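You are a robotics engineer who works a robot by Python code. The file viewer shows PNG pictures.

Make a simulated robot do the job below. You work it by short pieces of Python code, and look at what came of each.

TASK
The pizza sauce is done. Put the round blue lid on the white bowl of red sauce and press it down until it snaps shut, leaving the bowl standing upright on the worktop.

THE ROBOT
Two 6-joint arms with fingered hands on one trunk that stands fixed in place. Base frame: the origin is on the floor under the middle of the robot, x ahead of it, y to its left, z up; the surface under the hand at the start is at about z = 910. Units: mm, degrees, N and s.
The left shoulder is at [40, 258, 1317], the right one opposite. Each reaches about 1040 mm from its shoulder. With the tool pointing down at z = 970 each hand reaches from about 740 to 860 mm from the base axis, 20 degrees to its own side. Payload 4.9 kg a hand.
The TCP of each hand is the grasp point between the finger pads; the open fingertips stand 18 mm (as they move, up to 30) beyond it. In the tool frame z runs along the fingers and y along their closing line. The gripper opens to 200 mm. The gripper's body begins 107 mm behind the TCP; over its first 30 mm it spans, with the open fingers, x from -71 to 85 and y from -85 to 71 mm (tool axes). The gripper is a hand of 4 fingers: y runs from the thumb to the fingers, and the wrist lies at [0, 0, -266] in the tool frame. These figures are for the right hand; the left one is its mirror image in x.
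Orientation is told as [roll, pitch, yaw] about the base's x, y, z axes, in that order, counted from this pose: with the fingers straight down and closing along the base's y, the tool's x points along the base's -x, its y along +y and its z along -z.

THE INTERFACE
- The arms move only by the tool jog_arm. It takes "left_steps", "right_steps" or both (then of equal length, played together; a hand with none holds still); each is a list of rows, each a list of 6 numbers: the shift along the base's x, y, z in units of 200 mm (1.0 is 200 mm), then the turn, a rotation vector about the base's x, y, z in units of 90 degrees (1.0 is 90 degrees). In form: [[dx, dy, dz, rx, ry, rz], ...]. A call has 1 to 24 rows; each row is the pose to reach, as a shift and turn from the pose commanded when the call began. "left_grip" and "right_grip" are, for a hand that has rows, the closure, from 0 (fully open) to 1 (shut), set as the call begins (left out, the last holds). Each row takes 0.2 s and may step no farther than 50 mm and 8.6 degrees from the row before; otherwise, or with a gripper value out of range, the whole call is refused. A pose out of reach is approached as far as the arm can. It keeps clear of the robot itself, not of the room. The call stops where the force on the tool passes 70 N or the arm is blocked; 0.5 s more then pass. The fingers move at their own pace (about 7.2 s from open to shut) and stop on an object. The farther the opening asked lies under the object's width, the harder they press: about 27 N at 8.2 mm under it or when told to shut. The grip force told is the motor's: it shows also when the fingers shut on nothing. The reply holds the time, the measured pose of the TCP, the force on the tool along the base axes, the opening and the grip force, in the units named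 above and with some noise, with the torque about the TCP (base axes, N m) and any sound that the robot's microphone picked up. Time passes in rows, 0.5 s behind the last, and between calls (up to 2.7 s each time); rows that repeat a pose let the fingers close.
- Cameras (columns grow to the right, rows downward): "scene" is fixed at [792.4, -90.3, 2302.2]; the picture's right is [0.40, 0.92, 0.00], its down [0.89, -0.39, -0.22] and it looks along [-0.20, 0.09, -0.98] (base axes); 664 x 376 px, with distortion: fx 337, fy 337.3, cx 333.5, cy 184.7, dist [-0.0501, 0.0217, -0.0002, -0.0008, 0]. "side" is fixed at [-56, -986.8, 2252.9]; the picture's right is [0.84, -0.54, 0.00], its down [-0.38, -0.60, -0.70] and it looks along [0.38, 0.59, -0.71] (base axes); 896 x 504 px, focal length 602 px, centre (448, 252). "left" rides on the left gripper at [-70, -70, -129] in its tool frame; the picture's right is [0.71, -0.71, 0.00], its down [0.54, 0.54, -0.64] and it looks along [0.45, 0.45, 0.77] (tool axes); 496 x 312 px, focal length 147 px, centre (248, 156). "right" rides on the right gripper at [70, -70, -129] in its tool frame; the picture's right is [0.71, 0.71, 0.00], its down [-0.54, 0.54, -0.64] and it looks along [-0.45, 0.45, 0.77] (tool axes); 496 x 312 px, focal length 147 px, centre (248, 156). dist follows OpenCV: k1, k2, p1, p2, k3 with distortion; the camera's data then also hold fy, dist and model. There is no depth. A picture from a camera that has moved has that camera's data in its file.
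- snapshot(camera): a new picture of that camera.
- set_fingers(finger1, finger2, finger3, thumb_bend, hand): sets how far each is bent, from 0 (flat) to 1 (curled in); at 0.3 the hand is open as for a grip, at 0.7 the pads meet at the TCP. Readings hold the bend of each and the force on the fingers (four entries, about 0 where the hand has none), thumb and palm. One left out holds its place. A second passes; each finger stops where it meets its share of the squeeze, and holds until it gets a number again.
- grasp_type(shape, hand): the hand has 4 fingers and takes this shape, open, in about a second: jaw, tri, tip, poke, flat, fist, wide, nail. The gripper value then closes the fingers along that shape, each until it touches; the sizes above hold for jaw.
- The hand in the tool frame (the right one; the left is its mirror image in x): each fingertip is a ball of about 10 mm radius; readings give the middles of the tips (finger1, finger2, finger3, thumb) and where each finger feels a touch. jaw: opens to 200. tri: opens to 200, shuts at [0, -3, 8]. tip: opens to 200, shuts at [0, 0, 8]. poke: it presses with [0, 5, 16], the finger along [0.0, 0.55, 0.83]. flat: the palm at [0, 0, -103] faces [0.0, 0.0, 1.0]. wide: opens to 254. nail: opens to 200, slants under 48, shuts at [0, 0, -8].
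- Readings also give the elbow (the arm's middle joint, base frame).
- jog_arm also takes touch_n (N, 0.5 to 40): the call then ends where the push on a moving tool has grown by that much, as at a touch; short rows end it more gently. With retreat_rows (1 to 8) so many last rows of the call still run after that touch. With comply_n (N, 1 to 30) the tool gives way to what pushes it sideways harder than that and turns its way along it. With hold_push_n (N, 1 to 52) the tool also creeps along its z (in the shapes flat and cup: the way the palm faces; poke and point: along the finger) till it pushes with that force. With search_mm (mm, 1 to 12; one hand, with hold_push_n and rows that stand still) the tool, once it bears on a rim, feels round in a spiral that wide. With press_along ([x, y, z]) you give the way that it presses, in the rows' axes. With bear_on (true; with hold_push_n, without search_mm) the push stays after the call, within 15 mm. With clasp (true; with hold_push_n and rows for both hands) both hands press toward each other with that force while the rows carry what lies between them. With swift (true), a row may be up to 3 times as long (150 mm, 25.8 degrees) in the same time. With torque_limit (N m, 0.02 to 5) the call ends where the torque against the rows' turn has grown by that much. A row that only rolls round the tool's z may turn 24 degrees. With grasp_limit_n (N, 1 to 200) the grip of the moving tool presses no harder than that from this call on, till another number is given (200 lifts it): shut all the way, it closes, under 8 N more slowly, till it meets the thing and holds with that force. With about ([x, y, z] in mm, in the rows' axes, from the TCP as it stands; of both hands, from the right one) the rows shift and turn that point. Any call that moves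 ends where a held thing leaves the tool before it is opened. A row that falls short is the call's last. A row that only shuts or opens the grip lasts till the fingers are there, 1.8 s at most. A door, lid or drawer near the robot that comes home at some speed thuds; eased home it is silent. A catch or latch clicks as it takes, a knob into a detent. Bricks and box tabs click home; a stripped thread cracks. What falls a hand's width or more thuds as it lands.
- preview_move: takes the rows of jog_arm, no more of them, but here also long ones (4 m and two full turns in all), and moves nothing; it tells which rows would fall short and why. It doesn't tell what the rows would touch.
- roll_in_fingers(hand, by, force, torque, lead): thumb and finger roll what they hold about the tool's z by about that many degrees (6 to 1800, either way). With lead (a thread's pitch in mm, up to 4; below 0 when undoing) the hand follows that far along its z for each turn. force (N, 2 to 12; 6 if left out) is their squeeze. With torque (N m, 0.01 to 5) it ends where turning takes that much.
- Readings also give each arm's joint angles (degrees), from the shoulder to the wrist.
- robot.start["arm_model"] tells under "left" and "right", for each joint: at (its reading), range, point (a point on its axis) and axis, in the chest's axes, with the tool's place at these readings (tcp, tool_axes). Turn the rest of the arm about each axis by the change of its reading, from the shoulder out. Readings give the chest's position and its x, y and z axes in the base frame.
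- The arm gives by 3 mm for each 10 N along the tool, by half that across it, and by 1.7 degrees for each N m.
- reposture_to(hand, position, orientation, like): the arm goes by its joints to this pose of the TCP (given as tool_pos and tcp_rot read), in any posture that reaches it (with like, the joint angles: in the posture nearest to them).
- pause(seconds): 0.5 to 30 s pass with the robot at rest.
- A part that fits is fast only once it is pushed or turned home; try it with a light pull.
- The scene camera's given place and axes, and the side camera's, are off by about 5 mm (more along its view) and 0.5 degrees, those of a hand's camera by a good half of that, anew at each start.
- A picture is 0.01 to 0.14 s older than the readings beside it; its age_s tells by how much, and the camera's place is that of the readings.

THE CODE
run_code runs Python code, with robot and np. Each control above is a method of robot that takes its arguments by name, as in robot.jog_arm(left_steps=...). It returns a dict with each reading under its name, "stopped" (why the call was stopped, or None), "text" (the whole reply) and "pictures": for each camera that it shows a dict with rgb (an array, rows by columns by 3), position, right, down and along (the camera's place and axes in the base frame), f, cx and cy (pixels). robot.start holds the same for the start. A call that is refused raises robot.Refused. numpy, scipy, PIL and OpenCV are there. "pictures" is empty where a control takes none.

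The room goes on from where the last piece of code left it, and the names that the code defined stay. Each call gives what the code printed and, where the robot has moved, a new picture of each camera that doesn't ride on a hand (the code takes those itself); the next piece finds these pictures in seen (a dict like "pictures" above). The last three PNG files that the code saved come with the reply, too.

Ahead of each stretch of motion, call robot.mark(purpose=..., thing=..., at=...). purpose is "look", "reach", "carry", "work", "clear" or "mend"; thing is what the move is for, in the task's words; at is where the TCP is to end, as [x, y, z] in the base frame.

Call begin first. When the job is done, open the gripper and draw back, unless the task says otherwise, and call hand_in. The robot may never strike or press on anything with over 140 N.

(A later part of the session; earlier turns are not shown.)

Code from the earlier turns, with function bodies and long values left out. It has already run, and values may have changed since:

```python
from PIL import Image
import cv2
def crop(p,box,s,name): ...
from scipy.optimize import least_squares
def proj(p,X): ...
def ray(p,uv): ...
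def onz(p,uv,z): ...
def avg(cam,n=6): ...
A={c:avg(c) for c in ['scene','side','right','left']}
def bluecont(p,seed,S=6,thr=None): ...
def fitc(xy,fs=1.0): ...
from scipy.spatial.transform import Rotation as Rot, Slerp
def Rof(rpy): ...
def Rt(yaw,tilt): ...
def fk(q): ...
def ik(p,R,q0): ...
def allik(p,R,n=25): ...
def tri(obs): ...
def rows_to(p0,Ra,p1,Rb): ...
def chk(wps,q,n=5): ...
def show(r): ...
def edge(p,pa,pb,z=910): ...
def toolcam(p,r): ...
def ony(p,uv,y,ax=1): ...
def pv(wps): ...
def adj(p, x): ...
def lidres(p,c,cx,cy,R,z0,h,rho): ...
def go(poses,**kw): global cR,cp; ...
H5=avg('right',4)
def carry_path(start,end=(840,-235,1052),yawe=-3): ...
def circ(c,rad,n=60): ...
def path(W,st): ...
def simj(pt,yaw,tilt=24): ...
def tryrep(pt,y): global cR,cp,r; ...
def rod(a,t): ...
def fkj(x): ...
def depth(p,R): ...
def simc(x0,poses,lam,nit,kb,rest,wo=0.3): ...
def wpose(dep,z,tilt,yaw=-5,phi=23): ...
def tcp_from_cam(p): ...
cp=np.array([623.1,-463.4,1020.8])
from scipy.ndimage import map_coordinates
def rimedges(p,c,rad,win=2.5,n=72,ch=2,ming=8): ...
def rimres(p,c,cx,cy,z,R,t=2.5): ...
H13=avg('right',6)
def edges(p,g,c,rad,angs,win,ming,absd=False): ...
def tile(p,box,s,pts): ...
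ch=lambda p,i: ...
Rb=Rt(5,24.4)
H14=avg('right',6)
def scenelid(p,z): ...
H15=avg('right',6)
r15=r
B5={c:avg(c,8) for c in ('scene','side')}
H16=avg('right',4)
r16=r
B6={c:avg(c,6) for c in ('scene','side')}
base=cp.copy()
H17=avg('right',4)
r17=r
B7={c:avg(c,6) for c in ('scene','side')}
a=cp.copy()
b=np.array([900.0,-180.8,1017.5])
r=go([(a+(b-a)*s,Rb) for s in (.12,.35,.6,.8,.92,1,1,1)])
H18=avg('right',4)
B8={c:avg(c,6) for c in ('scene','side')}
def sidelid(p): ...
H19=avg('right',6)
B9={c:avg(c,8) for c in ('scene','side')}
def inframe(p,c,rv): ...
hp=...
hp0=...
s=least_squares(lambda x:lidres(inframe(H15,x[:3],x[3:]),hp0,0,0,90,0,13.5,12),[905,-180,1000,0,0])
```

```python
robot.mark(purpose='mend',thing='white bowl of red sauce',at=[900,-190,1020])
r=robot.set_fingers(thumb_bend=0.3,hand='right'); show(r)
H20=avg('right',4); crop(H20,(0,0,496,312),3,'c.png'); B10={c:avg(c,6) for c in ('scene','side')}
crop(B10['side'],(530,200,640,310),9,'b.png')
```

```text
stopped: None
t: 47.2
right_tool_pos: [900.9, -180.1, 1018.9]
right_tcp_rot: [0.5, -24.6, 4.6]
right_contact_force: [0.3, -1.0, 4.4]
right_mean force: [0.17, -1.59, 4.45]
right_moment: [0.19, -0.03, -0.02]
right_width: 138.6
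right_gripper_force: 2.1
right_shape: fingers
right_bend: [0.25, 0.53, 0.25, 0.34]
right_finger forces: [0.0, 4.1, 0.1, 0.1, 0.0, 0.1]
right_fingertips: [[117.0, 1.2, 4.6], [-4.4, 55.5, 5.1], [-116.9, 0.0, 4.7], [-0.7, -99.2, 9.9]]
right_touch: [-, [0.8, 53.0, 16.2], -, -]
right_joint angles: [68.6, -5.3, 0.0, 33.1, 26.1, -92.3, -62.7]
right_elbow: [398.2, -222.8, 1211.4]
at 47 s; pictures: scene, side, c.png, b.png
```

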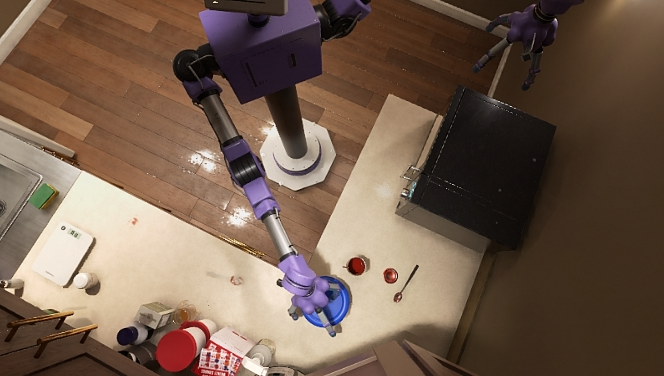

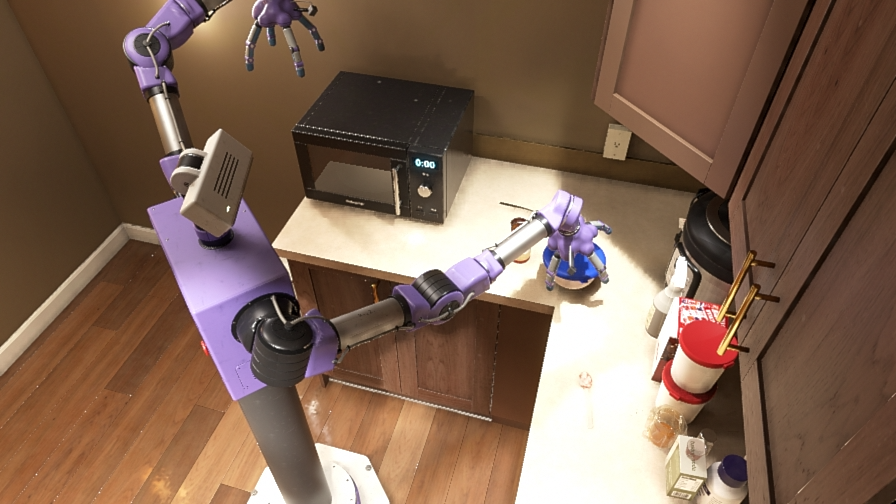

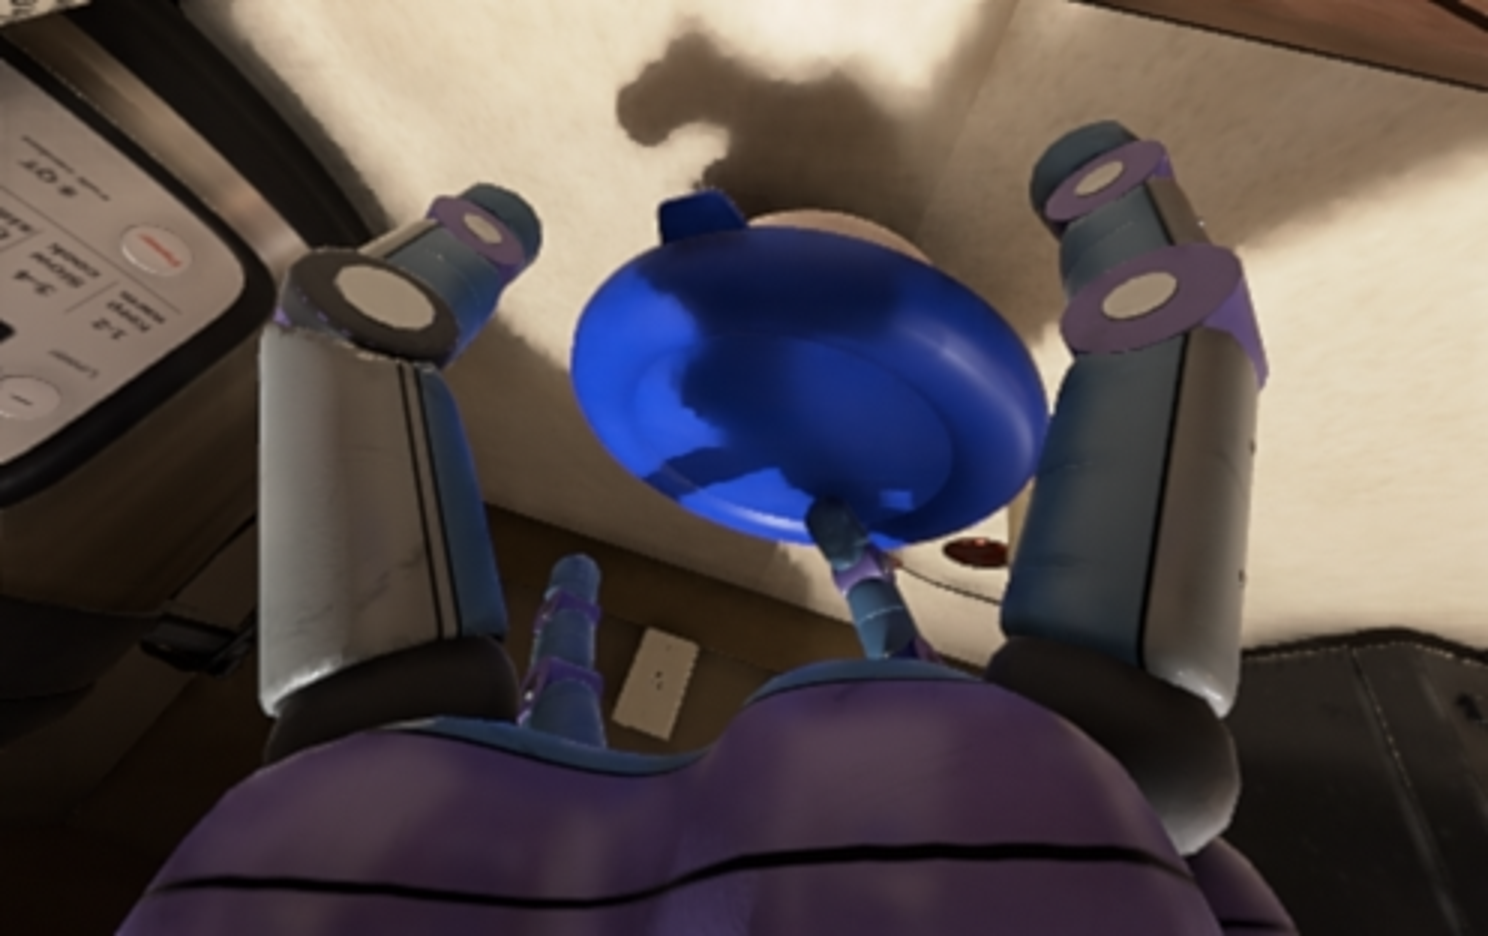

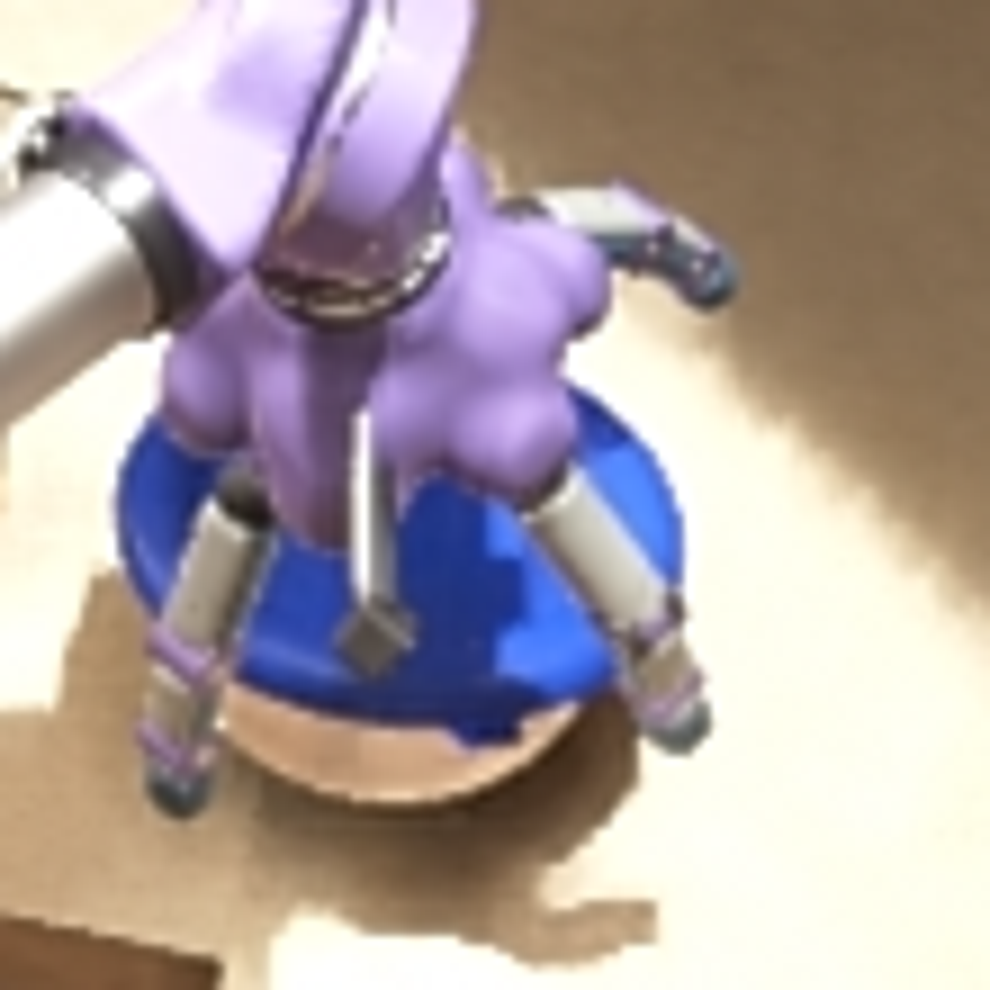

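```python
b=cp.copy()
r=go([(b+d,Rb) for d in ([0.2,-1.5,0],[0.5,-4,0],[0.7,-6.5,0.3],[0.8,-8.5,1],[0.8,-9.5,3],[0.5,-10,6],[0,-10,11],[-1,-10,18],[-2,-10,24])])
H21=avg('right',6); r21=r; crop(H21,(0,0,496,312),3,'c.png'); B11={c:avg(c,8) for c in ('scene','side')}
crop(B11['side'],(530,200,640,310),9,'b.png')
```

```text
stopped: None
t: 49.5
right_tool_pos: [899.4, -189.5, 1040.5]
right_tcp_rot: [0.1, -24.3, 4.9]
right_contact_force: [0.1, 0.5, -0.2]
right_moment: [-0.02, -0.01, 0.0]
right_width: 145.4
right_gripper_force: 0.0
right_shape: fingers
right_bend: [0.25, 0.51, 0.25, 0.31]
right_finger forces: [0.1, 0.0, 0.0, 0.1, 0.0, 0.1]
right_fingertips: [[117.0, 1.2, 4.6], [-2.0, 58.4, 5.7], [-116.9, 0.0, 4.7], [-0.3, -108.8, 9.4]]
right_joint angles: [68.4, -4.7, 0.0, 36.6, 28.1, -96.9, -61.5]
right_elbow: [398.3, -223.7, 1209.5]
right joints allow a turn about the tool's z of: [230.0, -110.0]
at 49 s; pictures: scene, side, c.png, b.png
```

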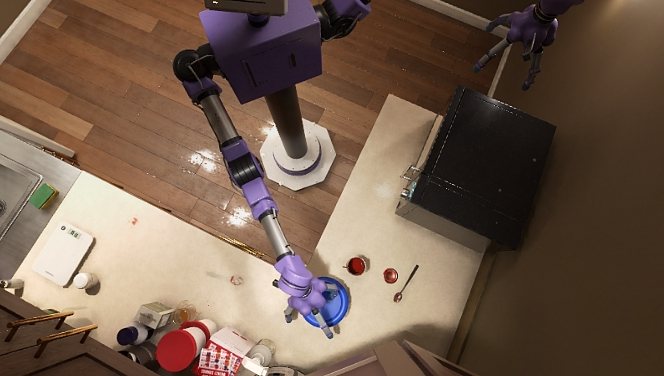

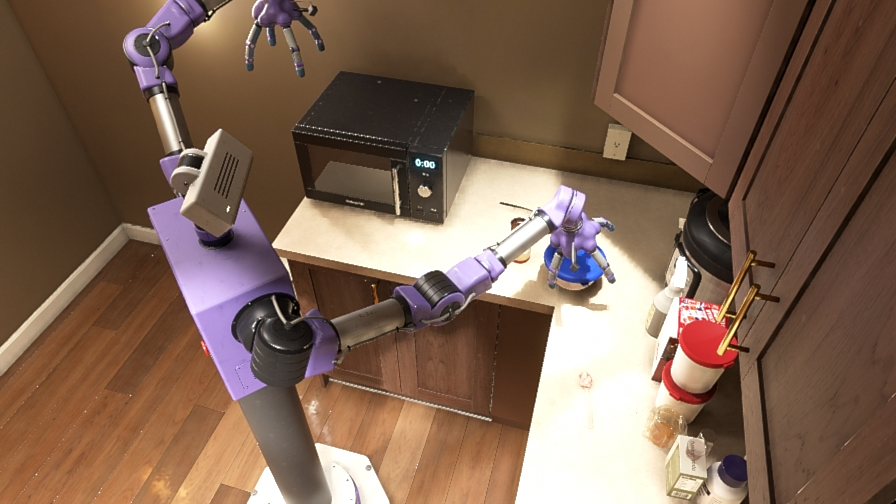

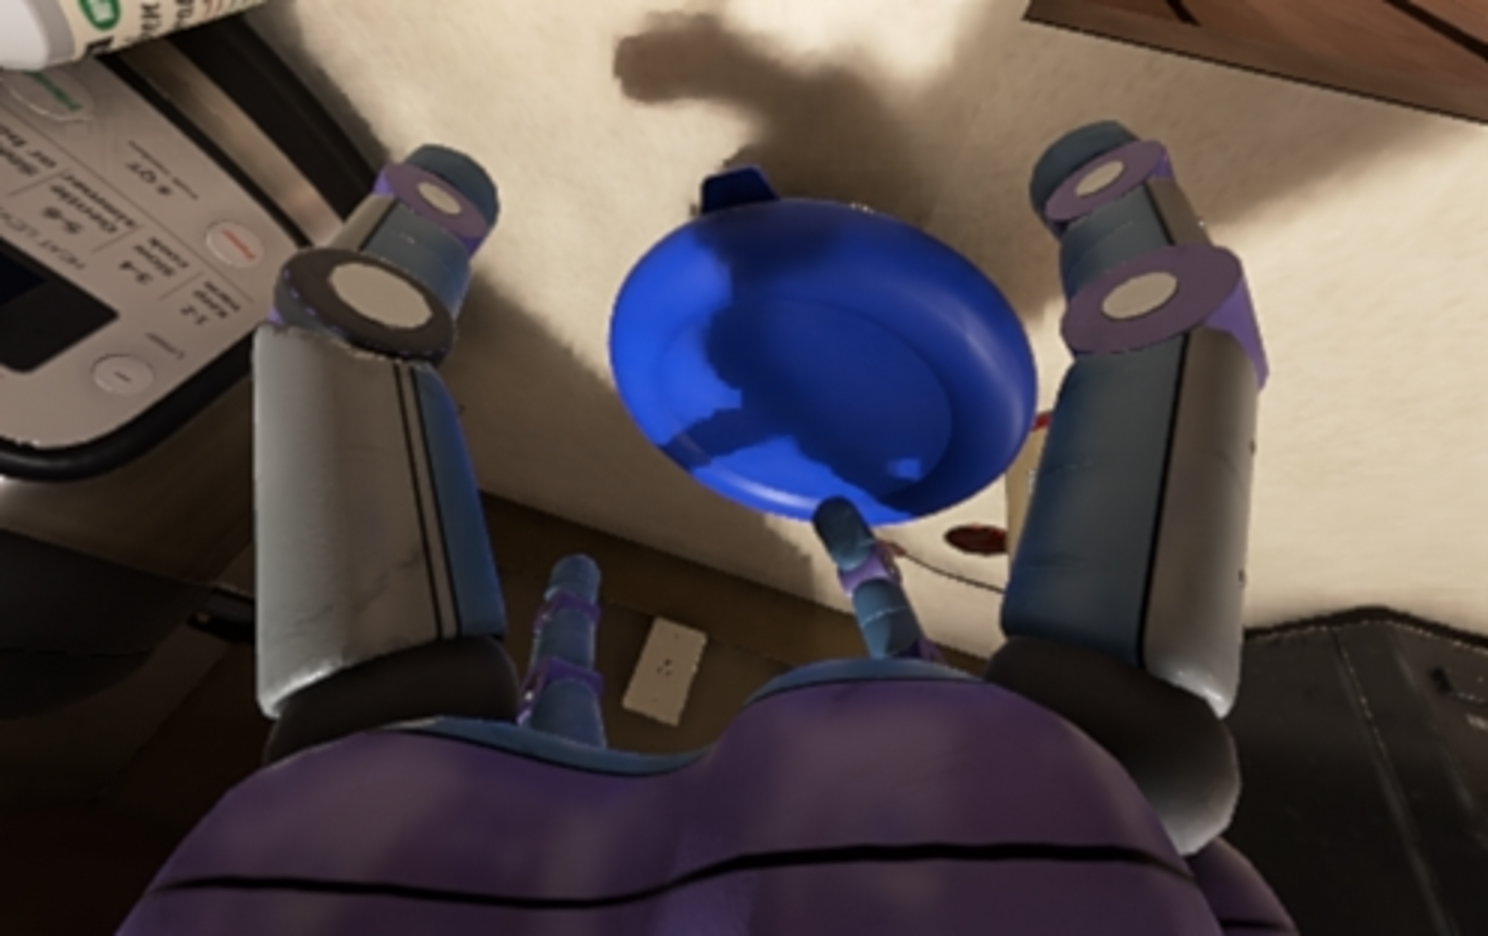

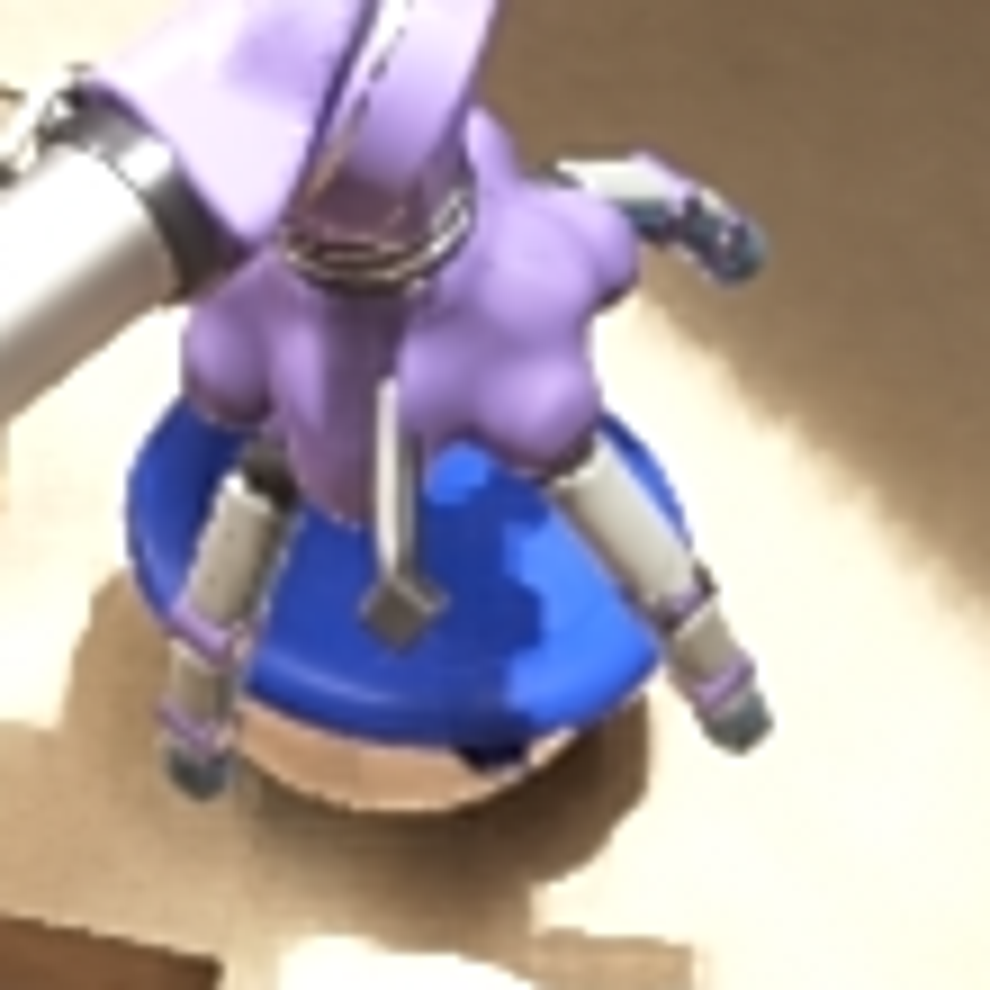

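```python
def lidfit(h,c,skip):
    g=(ch(h,2)-ch(h,0))/(ch(h,2)+ch(h,0)+10); im=cv2.resize(g.astype(np.float32),None,fx=6,fy=6,interpolation=cv2.INTER_CUBIC)
    x=np.array([*c,0,0.]); 
    # radial search from the projected centre
    u0=proj(h,np.array(c)+[0,0,7])[0]; pts=[]
    for a in np.radians(np.arange(0,360,3)):
        s=np.arange(20,120,.05); P=u0+s[:,None]*[np.cos(a),np.sin(a)]
        k=np.abs(lidres(inframe(h,x[:3],x[3:]),P,0,0,90,0,13.5,12)).argmin(); P=P[max(k-80,0):k+80]
        v=np.stack([map_coordinates(ch(h,i),(P-.5)[:,::-1].T,order=1) for i in range(3)],1); v=(v/255)**2.2
        if v[-1,0]<v[-1,2]*1.2: continue
        w=v[:,0]; t=np.clip((w-w[:10].mean())/(w[-10:].mean()-w[:10].mean()),0,1); pts.append(P[int(np.clip(len(t)-t.sum(),0,len(t)-1))])
    pts=np.array(pts); s=least_squares(lambda x:lidres(inframe(h,x[:3],x[3:]),pts,0,0,90,0,13.5,12),x,loss='cauchy',f_scale=.5); return s.x.round(1),np.median(abs(s.fun)).round(2),len(pts)
np.set_printoptions(suppress=True)
print('on worktop',lidfit(H5,[530,-616,912],0))
for nm,h,c in (('rest',H15,[904,-181,998]),('19N',H16,[904,-181,998]),('snapped',H17,[904,-181,997]),('now',H21,[904,-164,997])): print(nm,lidfit(h,c,0))
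def band(p,u0):
    o=[]
    for u in range(u0-8,u0+3):
        col=(p['rgb'][275:300,u,0]/255.)**2.2; k=col[:19].argmax(); pk=np.sort(col[max(k-3,0):k+4])[-3:].mean(); th=pk*.45
        i=k
        while col[i]>th:i-=1
        j=k
        while col[j]>th:j+=1
        o.append((275+i+(th-col[i])/(col[i+1]-col[i]),275+j-(th-col[j])/(col[j-1]-col[j])))
    o=np.array(o); return o.mean(0).round(2),(o[:,1]-o[:,0]).mean().round(2)
for nm,Bx,u in (('rest',B5,579),('19N',B6,579),('snapped',B7,579),('now',B11,575),('now',B11,576)): print(nm,band(Bx['side'],u))
Image.fromarray(np.hstack([tile(Bx['side'],(540,255,615,305),7,[]) for Bx in (B5,B7,B11)])).save('b.png')
```

```text
on worktop (array([ 528.9, -615.4,  912.8,    0.2,   -0.2]), np.float64(0.14), 111)
rest (array([ 903.3, -182.3,  999.1,    0.2,   -0.3]), np.float64(0.31), 103)
19N (array([ 903.4, -182.6,  997.9,    0.1,   -0.3]), np.float64(0.24), 91)
snapped (array([ 903.5, -183. ,  997.7,    0.2,   -0.4]), np.float64(0.28), 88)
now (array([ 902.9, -163.1,  997.1,    0.2,   -0.4]), np.float64(0.25), 107)
rest (array([286.02, 293.65]), np.float64(7.63))
19N (array([285.92, 293.61]), np.float64(7.69))
snapped (array([286.29, 293.57]), np.float64(7.29))
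now (array([282.17, 289.7 ]), np.float64(7.54))
now (array([282.32, 289.75]), np.float64(7.42))
at 49 s; pictures: b.png
```

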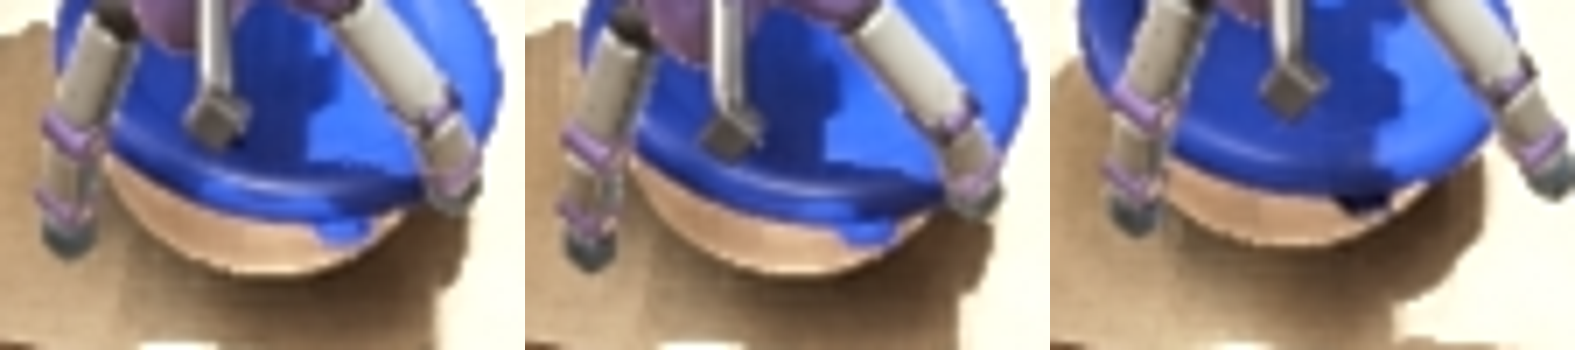

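```python
def halfedges(p,c,rad,angs,chn=0,win=2.2):
    g=(ch(p,chn)/255)**2.2; out=[]
    for a in np.radians(angs):
        f=lambda a,rr: proj(p,[c[0]+rr*np.cos(a),c[1]+rr*np.sin(a),c[2]])[0]
        u=f(a,rad); t=f(a+.01,rad)-f(a-.01,rad); nr=np.array([t[1],-t[0]]); nr/=np.linalg.norm(nr)
        if nr@(f(a,rad+1)-u)<0: nr=-nr
        off=0
        for it in range(2):
            s=off+np.arange(-win,win+.01,.05); v=map_coordinates(g,(u+s[:,None]*nr-.5)[:,::-1].T,order=1)
            tt=np.clip((v-v[:12].mean())/(v[-12:].mean()-v[:12].mean()),0,1); off=s[-1]-tt.sum()*.05
        out.append(off)
    return np.array(out)
for nm,Bx,dy in (('rest',B5,0),('19N',B6,0),('snapped',B7,0),('now',B11,19.5)):
    p=Bx['side']; dx=-.5 if dy else 0
    l=halfedges(p,[905.5+dx,-180.5+dy,996],90,np.arange(195,234,1.))
    b=halfedges(p,[905.5+dx,-180.5+dy,930],54,np.arange(185,245,1.))
    print(nm,'lid',l.mean().round(2),l.std().round(2),'bowl',b.mean().round(2),b.std().round(2),'diff px',(l.mean()-b.mean()).round(2))
print('px per mm of height',np.linalg.norm(proj(p,[840,-235,996])-proj(p,[840,-235,997])))
# hand camera: register poses on static features, then refit the lid
gs=[cv2.resize(cv2.cvtColor(h['rgb'],cv2.COLOR_RGB2GRAY),None,fx=2,fy=2,interpolation=cv2.INTER_CUBIC) for h in (H15,H16,H17,H21,H14,H13)]
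for nm,h,rr in (('rest',H15,r15),('19N',H16,r16),('snapped',H17,r17),('now',H21,r21)): print(nm,tcp_from_cam(h)[0].round(1),rr['right_tool_pos'])
```

```text
rest lid 0.06 0.1 bowl 1.34 0.12 diff px -1.28
19N lid -0.05 0.09 bowl 1.3 0.13 diff px -1.34
snapped lid 0.3 0.11 bowl 1.24 0.1 diff px -0.94
now lid 0.38 0.18 bowl 1.34 0.2 diff px -0.96
px per mm of height 0.24469050999467415
rest [ 899.5 -179.7 1014.4] [900.3, -180.8, 1014.5]
19N [ 899.7 -179.1 1012.5] [901.3, -179.1, 1012.6]
snapped [ 898.2 -179.6 1010.2] [898.8, -180.3, 1010.7]
now [ 898.1 -188.6 1039. ] [899.4, -189.5, 1040.5]
at 49 s; pictures: none, as the robot has not moved
```

```python
pa=path([[*cp,5,24.4],[862,-200,1075,3,25.5],[770,-270,1150,-4,32]],[9,20,30,36,36,30,20,8])
pv(pa)
robot.mark(purpose='clear',thing='round blue lid',at=[770,-270,1150])
r=go([(p,Rt(y,t)) for p,y,t in pa],right_grip=0.0)
H22=avg('right',4); crop(H22,(0,0,496,312),3,'c.png'); B12={c:avg(c,8) for c in ('scene','side')}
p=B12['side']; l=halfedges(p,[905,-161,996],90,np.arange(195,234,1.)); b=halfedges(p,[905,-161,930],54,np.arange(185,245,1.)); print(l.mean(),b.mean(),l.mean()-b.mean())
Image.fromarray(np.hstack([tile(Bx['side'],(480,180,760,504),3,[]) for Bx in (A,B12)])).save('b.png')
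Image.fromarray(np.vstack([tile(Bx['scene'],(0,200,460,376),3,[]) for Bx in (A,B12)])).save('a.png')
```

```text
every row is in reach
stopped: None
t: 51.6
right_tool_pos: [769.5, -268.5, 1148.4]
right_tcp_rot: [0.1, -31.8, -4.2]
right_contact_force: [0.2, 1.1, 0.1]
right_moment: [-0.01, 0.01, 0.03]
right_width: 199.5
right_gripper_force: 0.0
right_shape: tip
right_bend: [0.0, 0.3, 0.0, 0.3]
right_finger forces: [0.1, 0.0, 0.0, 0.1, 0.0, 0.0]
right_fingertips: [[145.3, 0.1, -13.7], [-0.2, 109.5, 7.7], [-146.3, 0.5, -13.5], [-0.1, -111.0, 7.4]]
right_joint angles: [48.8, 0.0, 0.0, 89.8, 48.8, -135.9, -36.1]
right_elbow: [342.9, -257.1, 1094.8]
right joints allow a turn about the tool's z of: [200.0, -130.0]
0.5360666139734719 1.4236958459595697 -0.8876292319860978
at 52 s; pictures: scene, side, c.png, b.png, a.png
```

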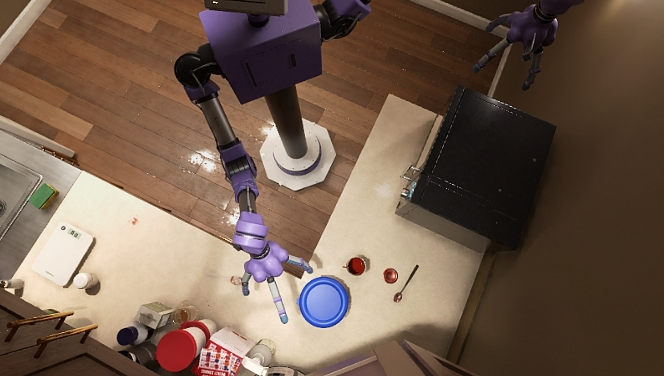

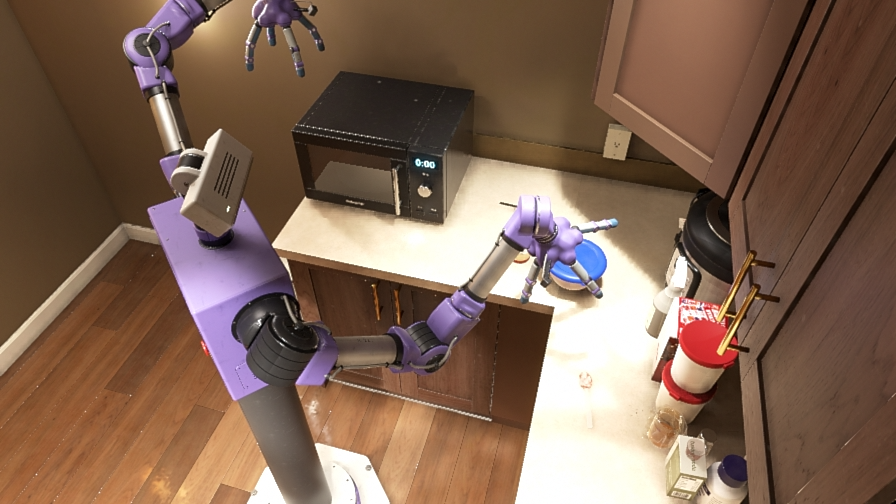

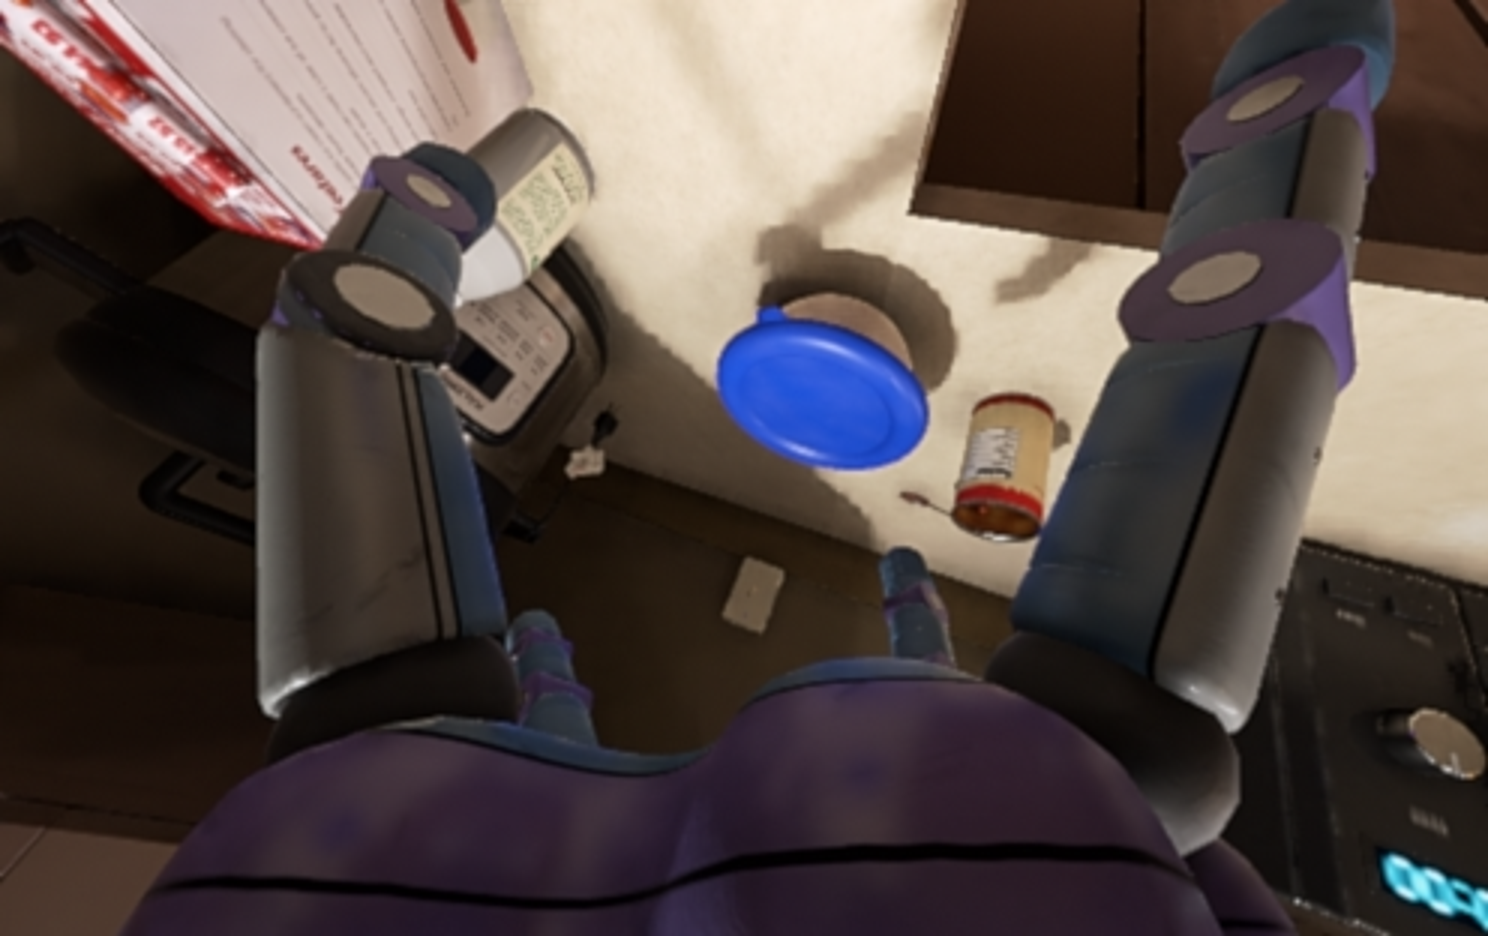

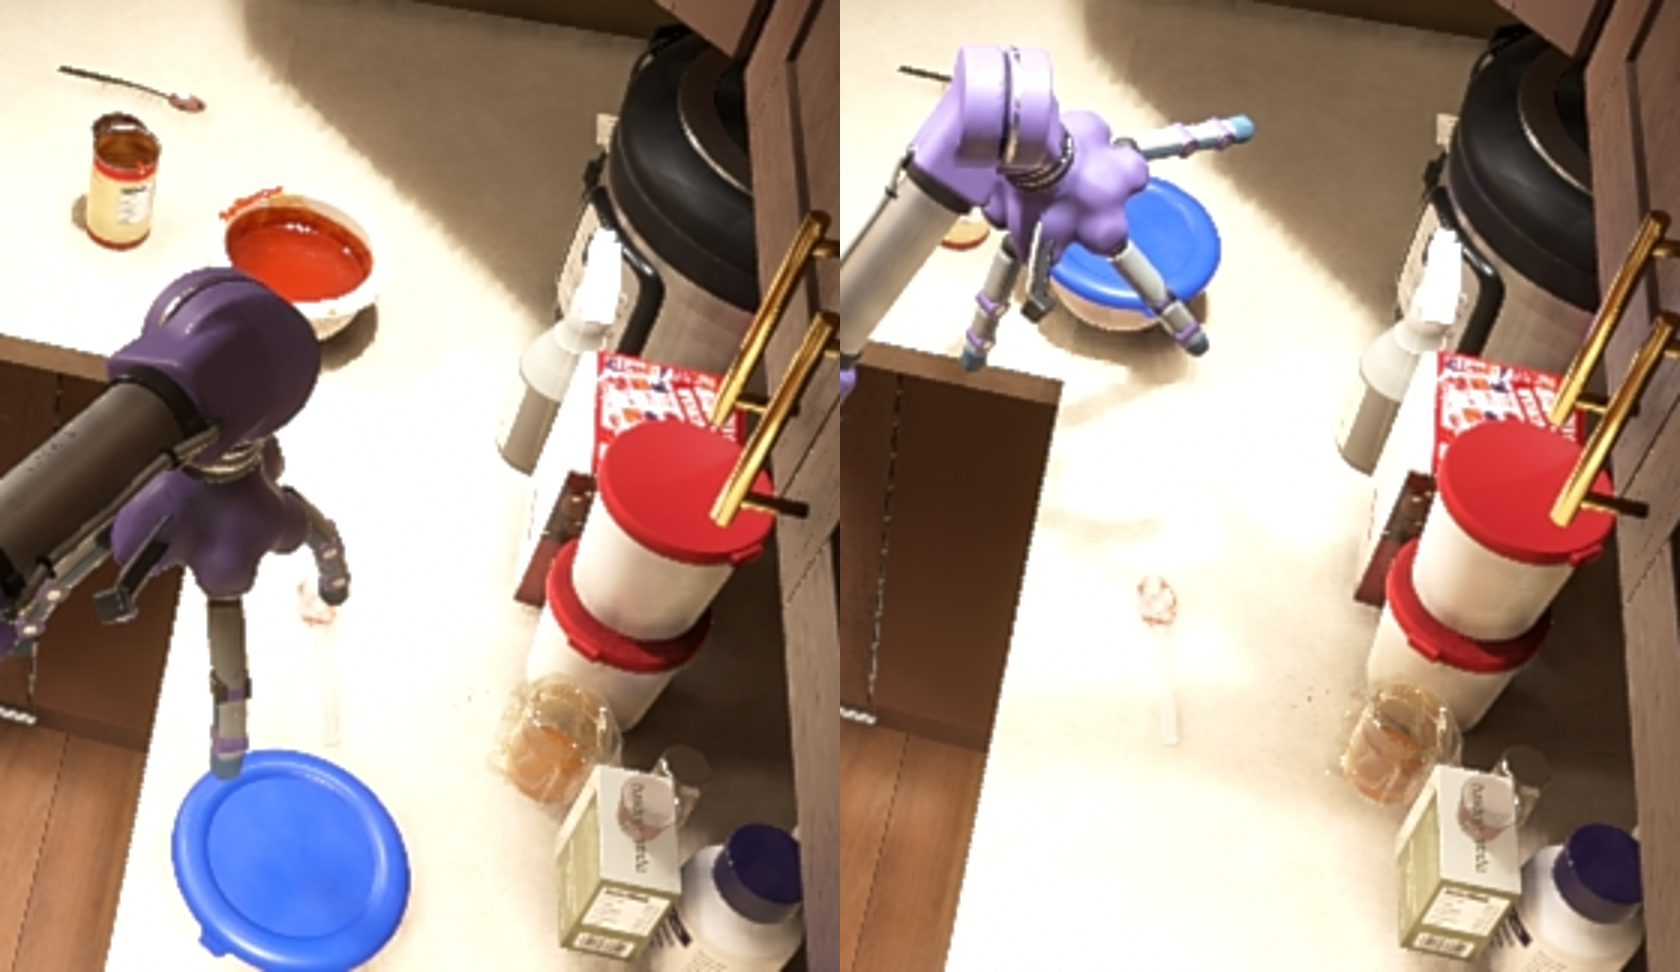

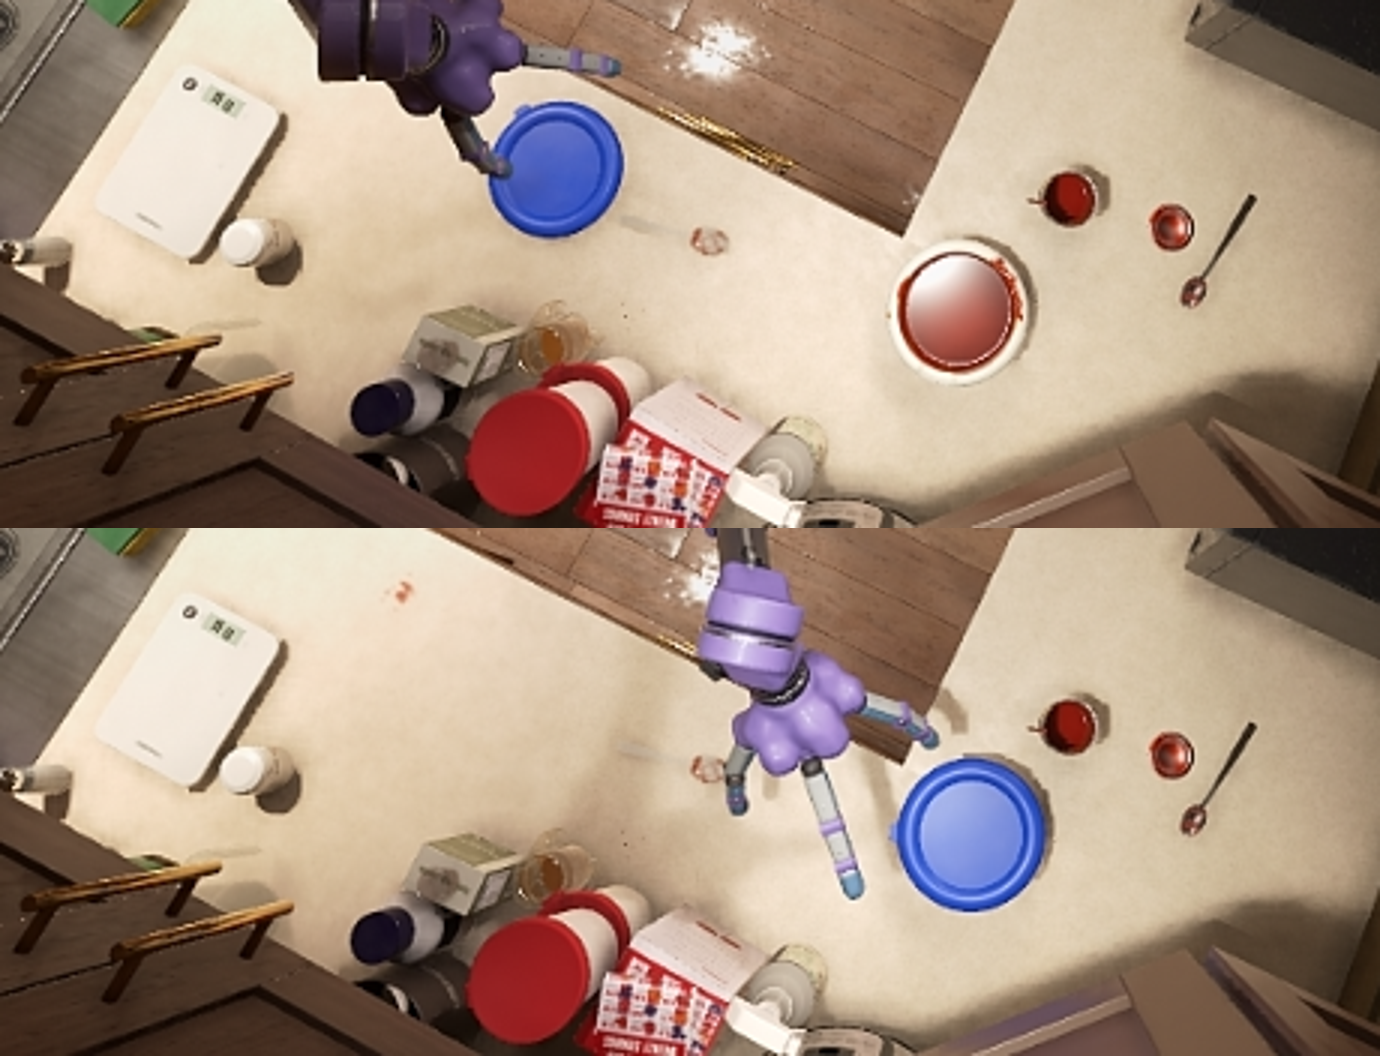

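Request:
hand_in()

```text
Handed in.
```

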